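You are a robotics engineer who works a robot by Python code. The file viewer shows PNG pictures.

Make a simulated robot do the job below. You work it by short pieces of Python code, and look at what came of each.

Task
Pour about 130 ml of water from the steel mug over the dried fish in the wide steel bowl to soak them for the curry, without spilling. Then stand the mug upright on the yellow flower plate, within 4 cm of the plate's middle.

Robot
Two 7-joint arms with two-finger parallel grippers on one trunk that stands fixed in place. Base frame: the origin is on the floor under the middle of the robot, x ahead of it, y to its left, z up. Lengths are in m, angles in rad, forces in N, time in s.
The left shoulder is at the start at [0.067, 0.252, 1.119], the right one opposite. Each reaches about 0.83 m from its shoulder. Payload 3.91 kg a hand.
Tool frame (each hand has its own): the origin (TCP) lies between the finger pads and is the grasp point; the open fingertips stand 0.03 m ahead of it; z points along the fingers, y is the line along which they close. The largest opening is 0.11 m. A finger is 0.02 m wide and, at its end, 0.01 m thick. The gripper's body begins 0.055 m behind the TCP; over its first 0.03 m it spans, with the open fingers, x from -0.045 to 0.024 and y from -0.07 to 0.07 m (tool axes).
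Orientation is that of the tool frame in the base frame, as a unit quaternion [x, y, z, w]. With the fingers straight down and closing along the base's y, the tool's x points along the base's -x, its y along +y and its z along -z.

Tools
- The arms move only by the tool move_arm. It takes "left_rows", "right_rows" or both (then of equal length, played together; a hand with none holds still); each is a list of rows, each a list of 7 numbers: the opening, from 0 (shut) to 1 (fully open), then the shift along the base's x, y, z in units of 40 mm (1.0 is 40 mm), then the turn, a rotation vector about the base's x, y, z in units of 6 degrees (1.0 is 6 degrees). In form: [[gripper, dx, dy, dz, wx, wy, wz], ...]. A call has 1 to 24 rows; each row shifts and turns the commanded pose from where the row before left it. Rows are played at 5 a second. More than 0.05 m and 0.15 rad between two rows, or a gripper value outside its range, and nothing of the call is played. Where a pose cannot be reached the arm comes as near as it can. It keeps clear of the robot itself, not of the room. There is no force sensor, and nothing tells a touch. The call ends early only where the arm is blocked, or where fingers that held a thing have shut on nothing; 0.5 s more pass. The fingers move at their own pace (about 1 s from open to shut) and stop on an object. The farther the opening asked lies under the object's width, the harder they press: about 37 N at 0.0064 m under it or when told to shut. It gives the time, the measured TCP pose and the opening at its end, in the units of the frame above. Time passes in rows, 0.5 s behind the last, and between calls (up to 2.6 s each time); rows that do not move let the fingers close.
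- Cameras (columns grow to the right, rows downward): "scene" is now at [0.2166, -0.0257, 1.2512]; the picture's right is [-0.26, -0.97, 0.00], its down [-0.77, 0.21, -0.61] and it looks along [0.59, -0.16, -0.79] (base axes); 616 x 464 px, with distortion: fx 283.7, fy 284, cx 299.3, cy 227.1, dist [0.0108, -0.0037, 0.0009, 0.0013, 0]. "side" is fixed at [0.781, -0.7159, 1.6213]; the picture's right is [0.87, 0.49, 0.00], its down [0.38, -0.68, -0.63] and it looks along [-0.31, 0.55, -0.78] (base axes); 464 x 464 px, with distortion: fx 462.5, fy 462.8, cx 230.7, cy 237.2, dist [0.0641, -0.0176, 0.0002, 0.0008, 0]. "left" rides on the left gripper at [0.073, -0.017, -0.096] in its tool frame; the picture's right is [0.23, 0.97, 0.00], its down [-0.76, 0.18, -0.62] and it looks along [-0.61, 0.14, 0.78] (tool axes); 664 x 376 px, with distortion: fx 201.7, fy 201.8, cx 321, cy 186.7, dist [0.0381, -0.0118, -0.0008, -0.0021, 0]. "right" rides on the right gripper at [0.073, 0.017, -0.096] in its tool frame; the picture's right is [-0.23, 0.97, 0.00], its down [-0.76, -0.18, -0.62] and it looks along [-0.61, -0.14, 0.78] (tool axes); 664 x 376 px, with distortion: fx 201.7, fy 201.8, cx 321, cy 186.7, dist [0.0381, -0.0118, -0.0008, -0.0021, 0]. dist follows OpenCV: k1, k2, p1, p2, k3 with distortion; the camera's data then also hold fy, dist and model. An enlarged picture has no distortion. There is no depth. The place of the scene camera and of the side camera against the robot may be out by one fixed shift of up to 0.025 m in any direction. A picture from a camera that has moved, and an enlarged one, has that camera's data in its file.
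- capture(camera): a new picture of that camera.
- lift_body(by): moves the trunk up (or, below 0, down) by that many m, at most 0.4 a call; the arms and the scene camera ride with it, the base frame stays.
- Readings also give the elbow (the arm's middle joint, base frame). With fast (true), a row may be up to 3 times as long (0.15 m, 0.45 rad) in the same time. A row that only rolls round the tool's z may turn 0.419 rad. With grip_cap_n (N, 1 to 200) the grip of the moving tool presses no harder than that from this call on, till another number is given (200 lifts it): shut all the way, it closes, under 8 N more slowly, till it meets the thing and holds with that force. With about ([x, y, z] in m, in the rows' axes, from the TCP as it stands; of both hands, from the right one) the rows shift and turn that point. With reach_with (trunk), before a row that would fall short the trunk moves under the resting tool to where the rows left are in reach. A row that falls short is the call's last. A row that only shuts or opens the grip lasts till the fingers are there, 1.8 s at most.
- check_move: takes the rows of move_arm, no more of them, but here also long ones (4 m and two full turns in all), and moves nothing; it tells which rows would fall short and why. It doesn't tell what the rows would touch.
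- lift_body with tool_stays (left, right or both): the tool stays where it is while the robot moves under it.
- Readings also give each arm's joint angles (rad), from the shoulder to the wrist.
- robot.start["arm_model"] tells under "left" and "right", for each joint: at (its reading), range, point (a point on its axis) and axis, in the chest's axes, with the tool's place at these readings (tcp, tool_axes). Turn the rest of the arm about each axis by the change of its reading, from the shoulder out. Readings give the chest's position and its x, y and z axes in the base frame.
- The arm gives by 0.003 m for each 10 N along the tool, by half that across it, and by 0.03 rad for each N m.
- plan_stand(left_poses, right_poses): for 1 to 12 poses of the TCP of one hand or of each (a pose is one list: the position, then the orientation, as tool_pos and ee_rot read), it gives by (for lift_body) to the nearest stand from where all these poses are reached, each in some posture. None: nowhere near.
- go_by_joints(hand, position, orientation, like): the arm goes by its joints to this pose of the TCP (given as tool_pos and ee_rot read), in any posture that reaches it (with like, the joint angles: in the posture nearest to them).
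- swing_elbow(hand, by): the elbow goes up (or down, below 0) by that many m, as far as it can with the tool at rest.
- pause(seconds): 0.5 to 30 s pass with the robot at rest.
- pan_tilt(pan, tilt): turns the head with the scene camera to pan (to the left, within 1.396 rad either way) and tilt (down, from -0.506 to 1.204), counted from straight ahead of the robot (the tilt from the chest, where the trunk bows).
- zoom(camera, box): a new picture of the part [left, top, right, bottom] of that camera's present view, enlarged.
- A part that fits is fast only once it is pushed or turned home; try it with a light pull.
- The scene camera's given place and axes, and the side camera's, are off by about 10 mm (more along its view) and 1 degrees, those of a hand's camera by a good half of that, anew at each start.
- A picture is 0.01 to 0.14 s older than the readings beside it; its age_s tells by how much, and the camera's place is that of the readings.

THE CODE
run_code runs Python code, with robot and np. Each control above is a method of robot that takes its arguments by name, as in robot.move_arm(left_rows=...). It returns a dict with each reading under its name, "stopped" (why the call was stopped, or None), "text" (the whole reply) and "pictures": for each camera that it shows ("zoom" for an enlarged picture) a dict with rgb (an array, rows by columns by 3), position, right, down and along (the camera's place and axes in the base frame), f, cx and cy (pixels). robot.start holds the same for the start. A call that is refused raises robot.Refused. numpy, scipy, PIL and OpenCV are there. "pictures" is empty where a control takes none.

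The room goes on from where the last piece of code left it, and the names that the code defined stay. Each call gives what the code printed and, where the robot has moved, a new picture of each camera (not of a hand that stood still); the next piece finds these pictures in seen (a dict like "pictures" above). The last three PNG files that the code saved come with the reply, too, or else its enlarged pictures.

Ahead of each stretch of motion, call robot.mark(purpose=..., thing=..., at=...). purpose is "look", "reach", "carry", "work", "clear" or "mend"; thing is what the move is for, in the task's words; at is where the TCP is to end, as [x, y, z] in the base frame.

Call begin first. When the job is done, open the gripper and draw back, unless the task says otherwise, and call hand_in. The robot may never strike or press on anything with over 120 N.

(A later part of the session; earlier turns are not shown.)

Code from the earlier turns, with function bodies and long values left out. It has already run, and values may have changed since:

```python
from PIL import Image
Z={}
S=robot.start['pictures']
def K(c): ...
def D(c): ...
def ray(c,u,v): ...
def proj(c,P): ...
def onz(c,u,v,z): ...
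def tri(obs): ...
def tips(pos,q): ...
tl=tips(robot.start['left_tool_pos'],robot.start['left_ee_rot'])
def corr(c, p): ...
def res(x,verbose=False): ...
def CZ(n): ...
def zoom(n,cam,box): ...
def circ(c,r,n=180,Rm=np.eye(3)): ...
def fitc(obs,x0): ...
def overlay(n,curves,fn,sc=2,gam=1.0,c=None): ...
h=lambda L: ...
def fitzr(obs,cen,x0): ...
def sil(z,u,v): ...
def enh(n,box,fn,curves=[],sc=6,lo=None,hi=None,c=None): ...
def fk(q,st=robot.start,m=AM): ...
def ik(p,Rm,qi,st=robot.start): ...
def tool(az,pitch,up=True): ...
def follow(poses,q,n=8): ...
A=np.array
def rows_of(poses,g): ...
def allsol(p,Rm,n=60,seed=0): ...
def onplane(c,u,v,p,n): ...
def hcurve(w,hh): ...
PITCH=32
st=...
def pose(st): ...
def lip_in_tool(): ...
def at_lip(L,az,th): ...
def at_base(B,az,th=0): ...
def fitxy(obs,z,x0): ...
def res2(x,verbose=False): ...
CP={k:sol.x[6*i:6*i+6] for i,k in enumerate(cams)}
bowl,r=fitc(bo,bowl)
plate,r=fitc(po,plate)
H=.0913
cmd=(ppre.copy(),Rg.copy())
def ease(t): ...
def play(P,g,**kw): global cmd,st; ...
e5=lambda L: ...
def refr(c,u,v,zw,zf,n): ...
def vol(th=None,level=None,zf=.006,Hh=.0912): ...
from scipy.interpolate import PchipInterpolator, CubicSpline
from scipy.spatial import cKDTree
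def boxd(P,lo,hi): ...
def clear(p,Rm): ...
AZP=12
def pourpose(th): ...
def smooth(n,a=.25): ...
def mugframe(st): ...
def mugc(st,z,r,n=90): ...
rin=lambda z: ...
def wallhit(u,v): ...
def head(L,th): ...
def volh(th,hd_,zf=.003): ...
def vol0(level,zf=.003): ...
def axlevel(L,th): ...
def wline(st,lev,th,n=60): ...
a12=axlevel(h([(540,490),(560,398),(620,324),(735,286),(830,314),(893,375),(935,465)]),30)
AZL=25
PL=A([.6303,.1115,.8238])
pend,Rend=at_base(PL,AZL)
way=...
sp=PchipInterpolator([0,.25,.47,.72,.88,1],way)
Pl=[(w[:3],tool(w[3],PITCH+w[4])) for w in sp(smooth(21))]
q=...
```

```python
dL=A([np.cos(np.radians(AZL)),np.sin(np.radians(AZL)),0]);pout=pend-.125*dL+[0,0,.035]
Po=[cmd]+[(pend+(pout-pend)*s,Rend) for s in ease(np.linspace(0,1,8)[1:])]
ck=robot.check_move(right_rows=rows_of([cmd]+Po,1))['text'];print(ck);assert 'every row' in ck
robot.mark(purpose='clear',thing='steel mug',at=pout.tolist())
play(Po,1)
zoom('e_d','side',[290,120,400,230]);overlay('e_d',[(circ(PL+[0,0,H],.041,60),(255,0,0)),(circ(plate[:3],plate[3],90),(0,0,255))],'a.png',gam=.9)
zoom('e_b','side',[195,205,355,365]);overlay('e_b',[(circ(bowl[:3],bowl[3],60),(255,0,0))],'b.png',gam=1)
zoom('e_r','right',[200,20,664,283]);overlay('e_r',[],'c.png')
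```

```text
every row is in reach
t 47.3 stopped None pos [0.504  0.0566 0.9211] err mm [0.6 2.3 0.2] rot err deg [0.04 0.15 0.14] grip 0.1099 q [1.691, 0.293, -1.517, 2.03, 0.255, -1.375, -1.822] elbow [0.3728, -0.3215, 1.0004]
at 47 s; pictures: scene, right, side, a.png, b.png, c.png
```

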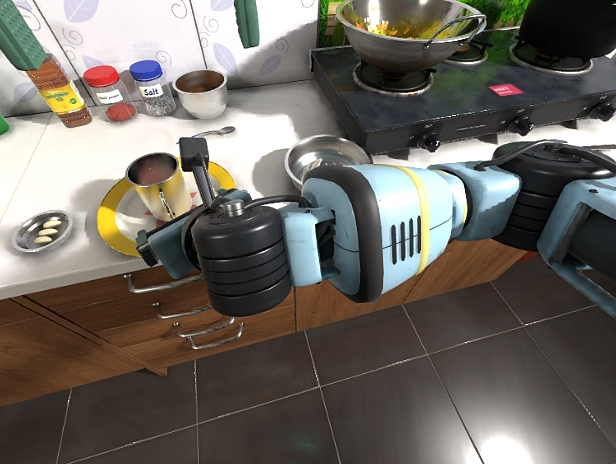

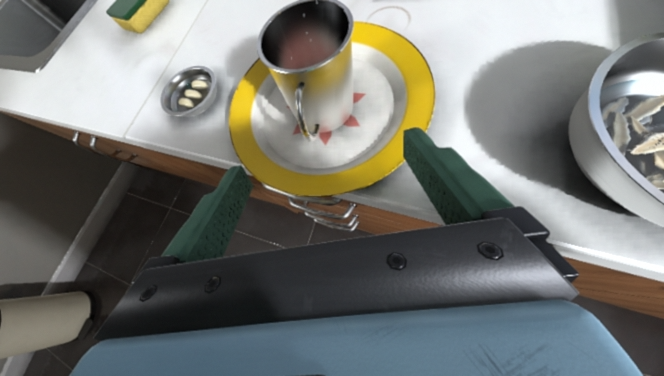

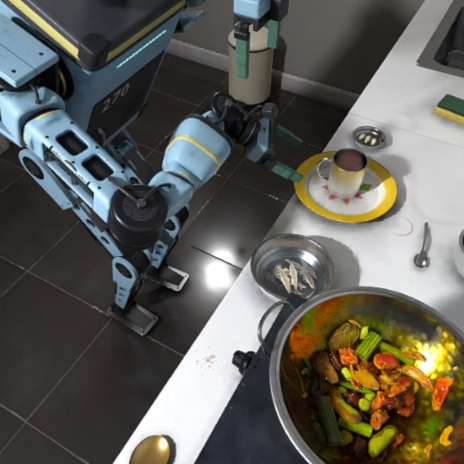

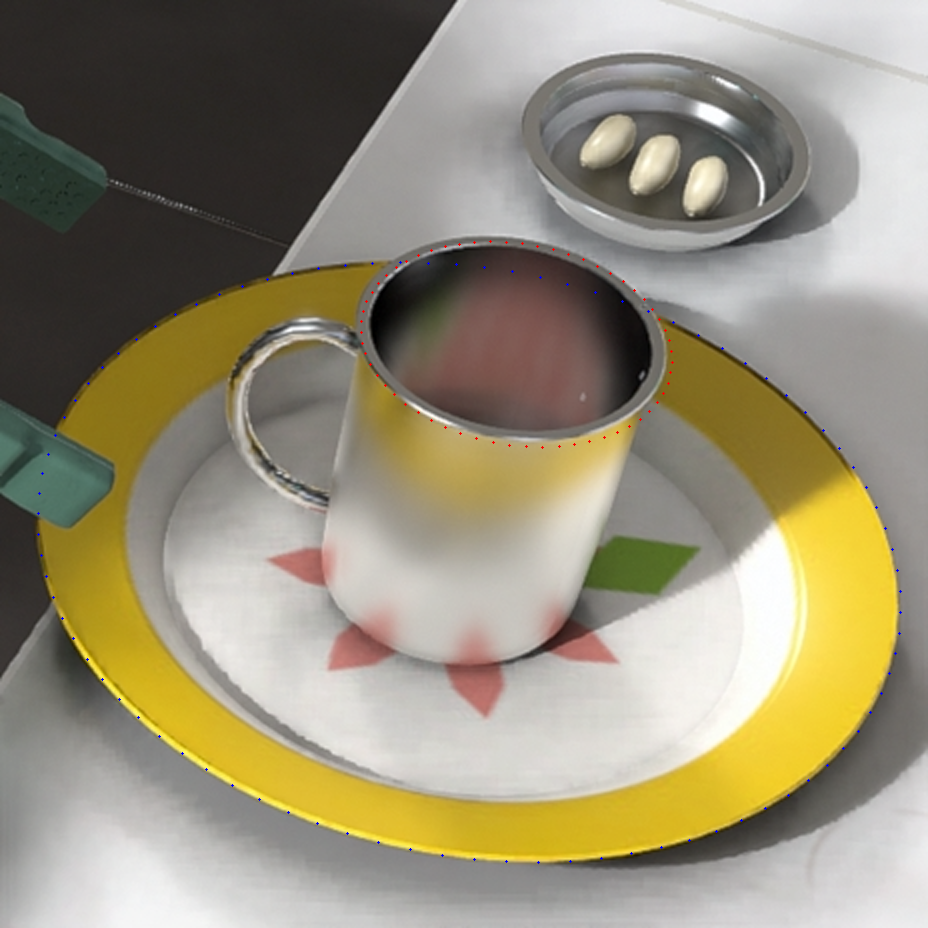

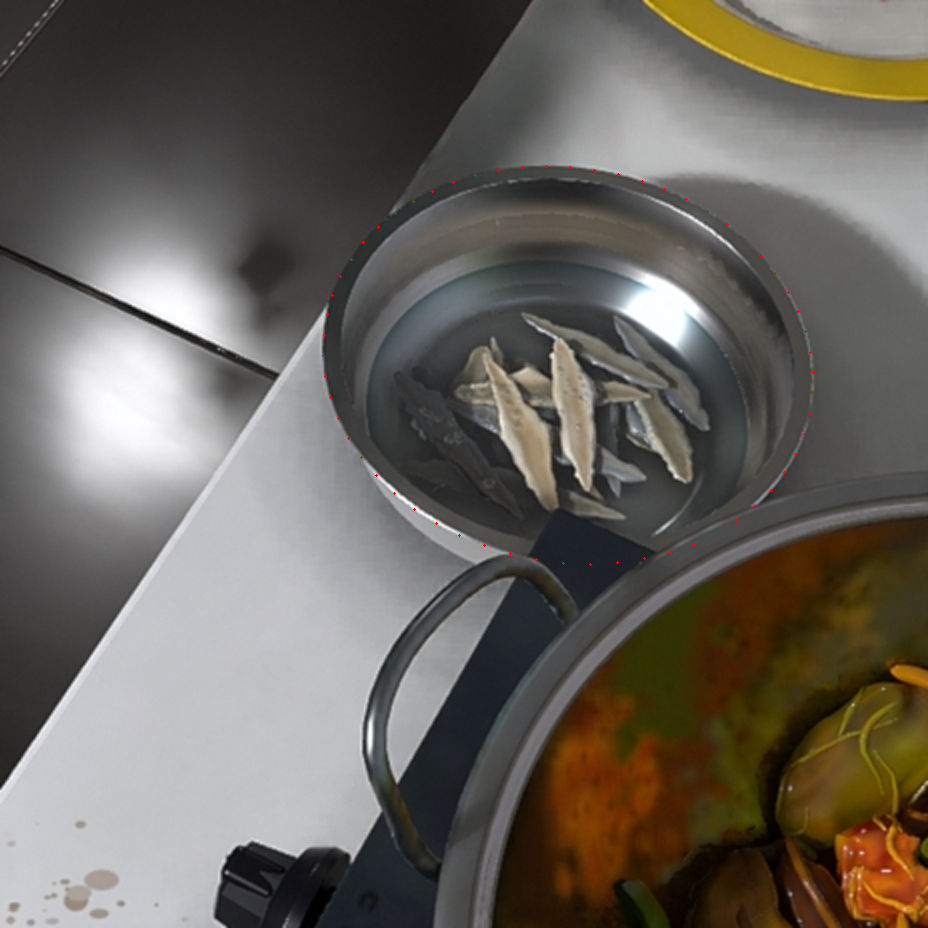

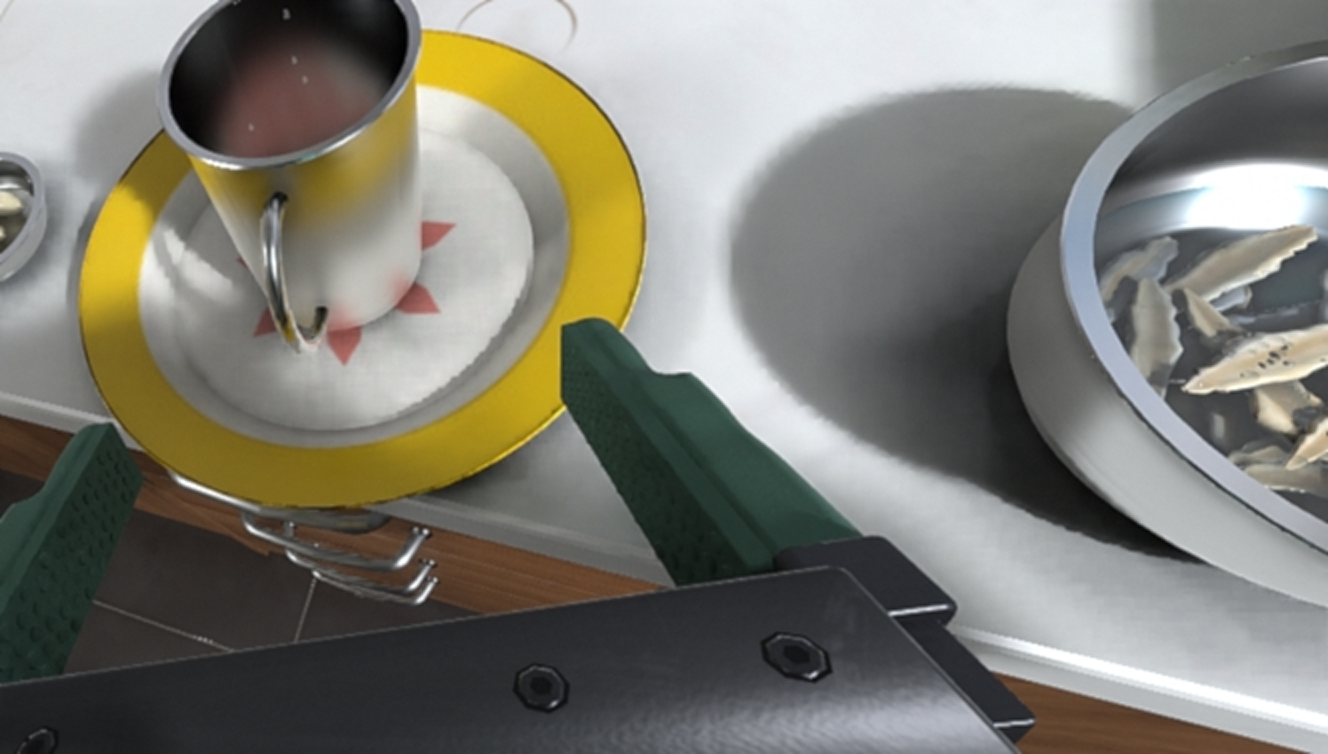

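```python
zoom('bd_end','side',[240,220,345,325])
Image.fromarray((255*(np.hstack([Z['bd']['rgb'],Z['bd_end']['rgb']])/255.)**.7).astype(np.uint8)).save('a.png')
print('patch on floor at',onz(CZ('e_b'),132,135,0),'floor under pour in side',proj(corr(S['side'],CP['side']),[.52,-.21,0]),'scene',proj(corr(S['scene'],CP['scene']),[.52,-.21,0]))
u,v=proj(corr(S['side'],CP['side']),[.5,-.21,0])[0]
zoom('fl_end','side',[u-60,v-60,u+60,v+60]);zoom('c_end','side',[250,190,327,267])
Image.fromarray((255*(np.hstack([Z['fl_end']['rgb'],Z['c_end']['rgb']])/255.)**.8).astype(np.uint8)).save('b.png')
zoom('fs_end','scene',[230,300,420,443]);overlay('fs_end',[],'c.png',sc=1,gam=.8)
```

```text
patch on floor at [0.2105 0.3837 0.    ] floor under pour in side [[236.1876 404.7948]] scene [[324.021  345.2659]]
at 47 s; pictures: a.png, b.png, c.png
```

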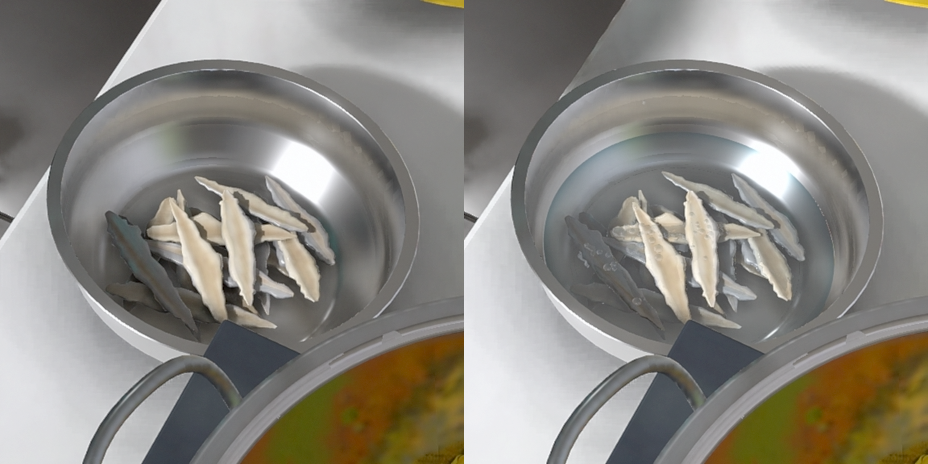

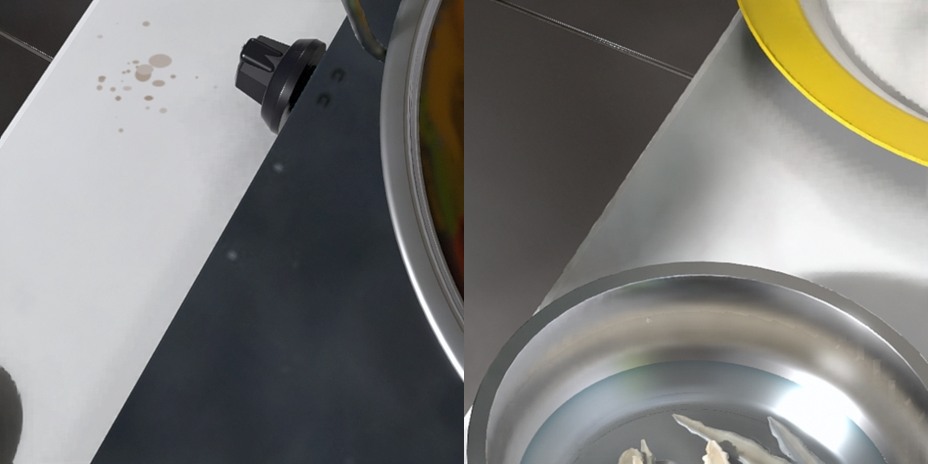

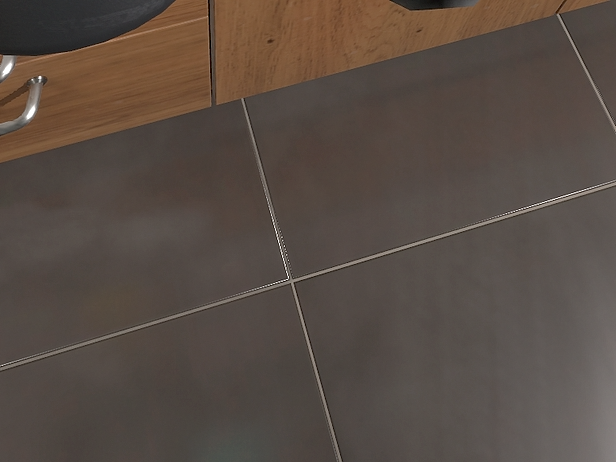

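Request:
hand_in()

```text
Handed in.
```

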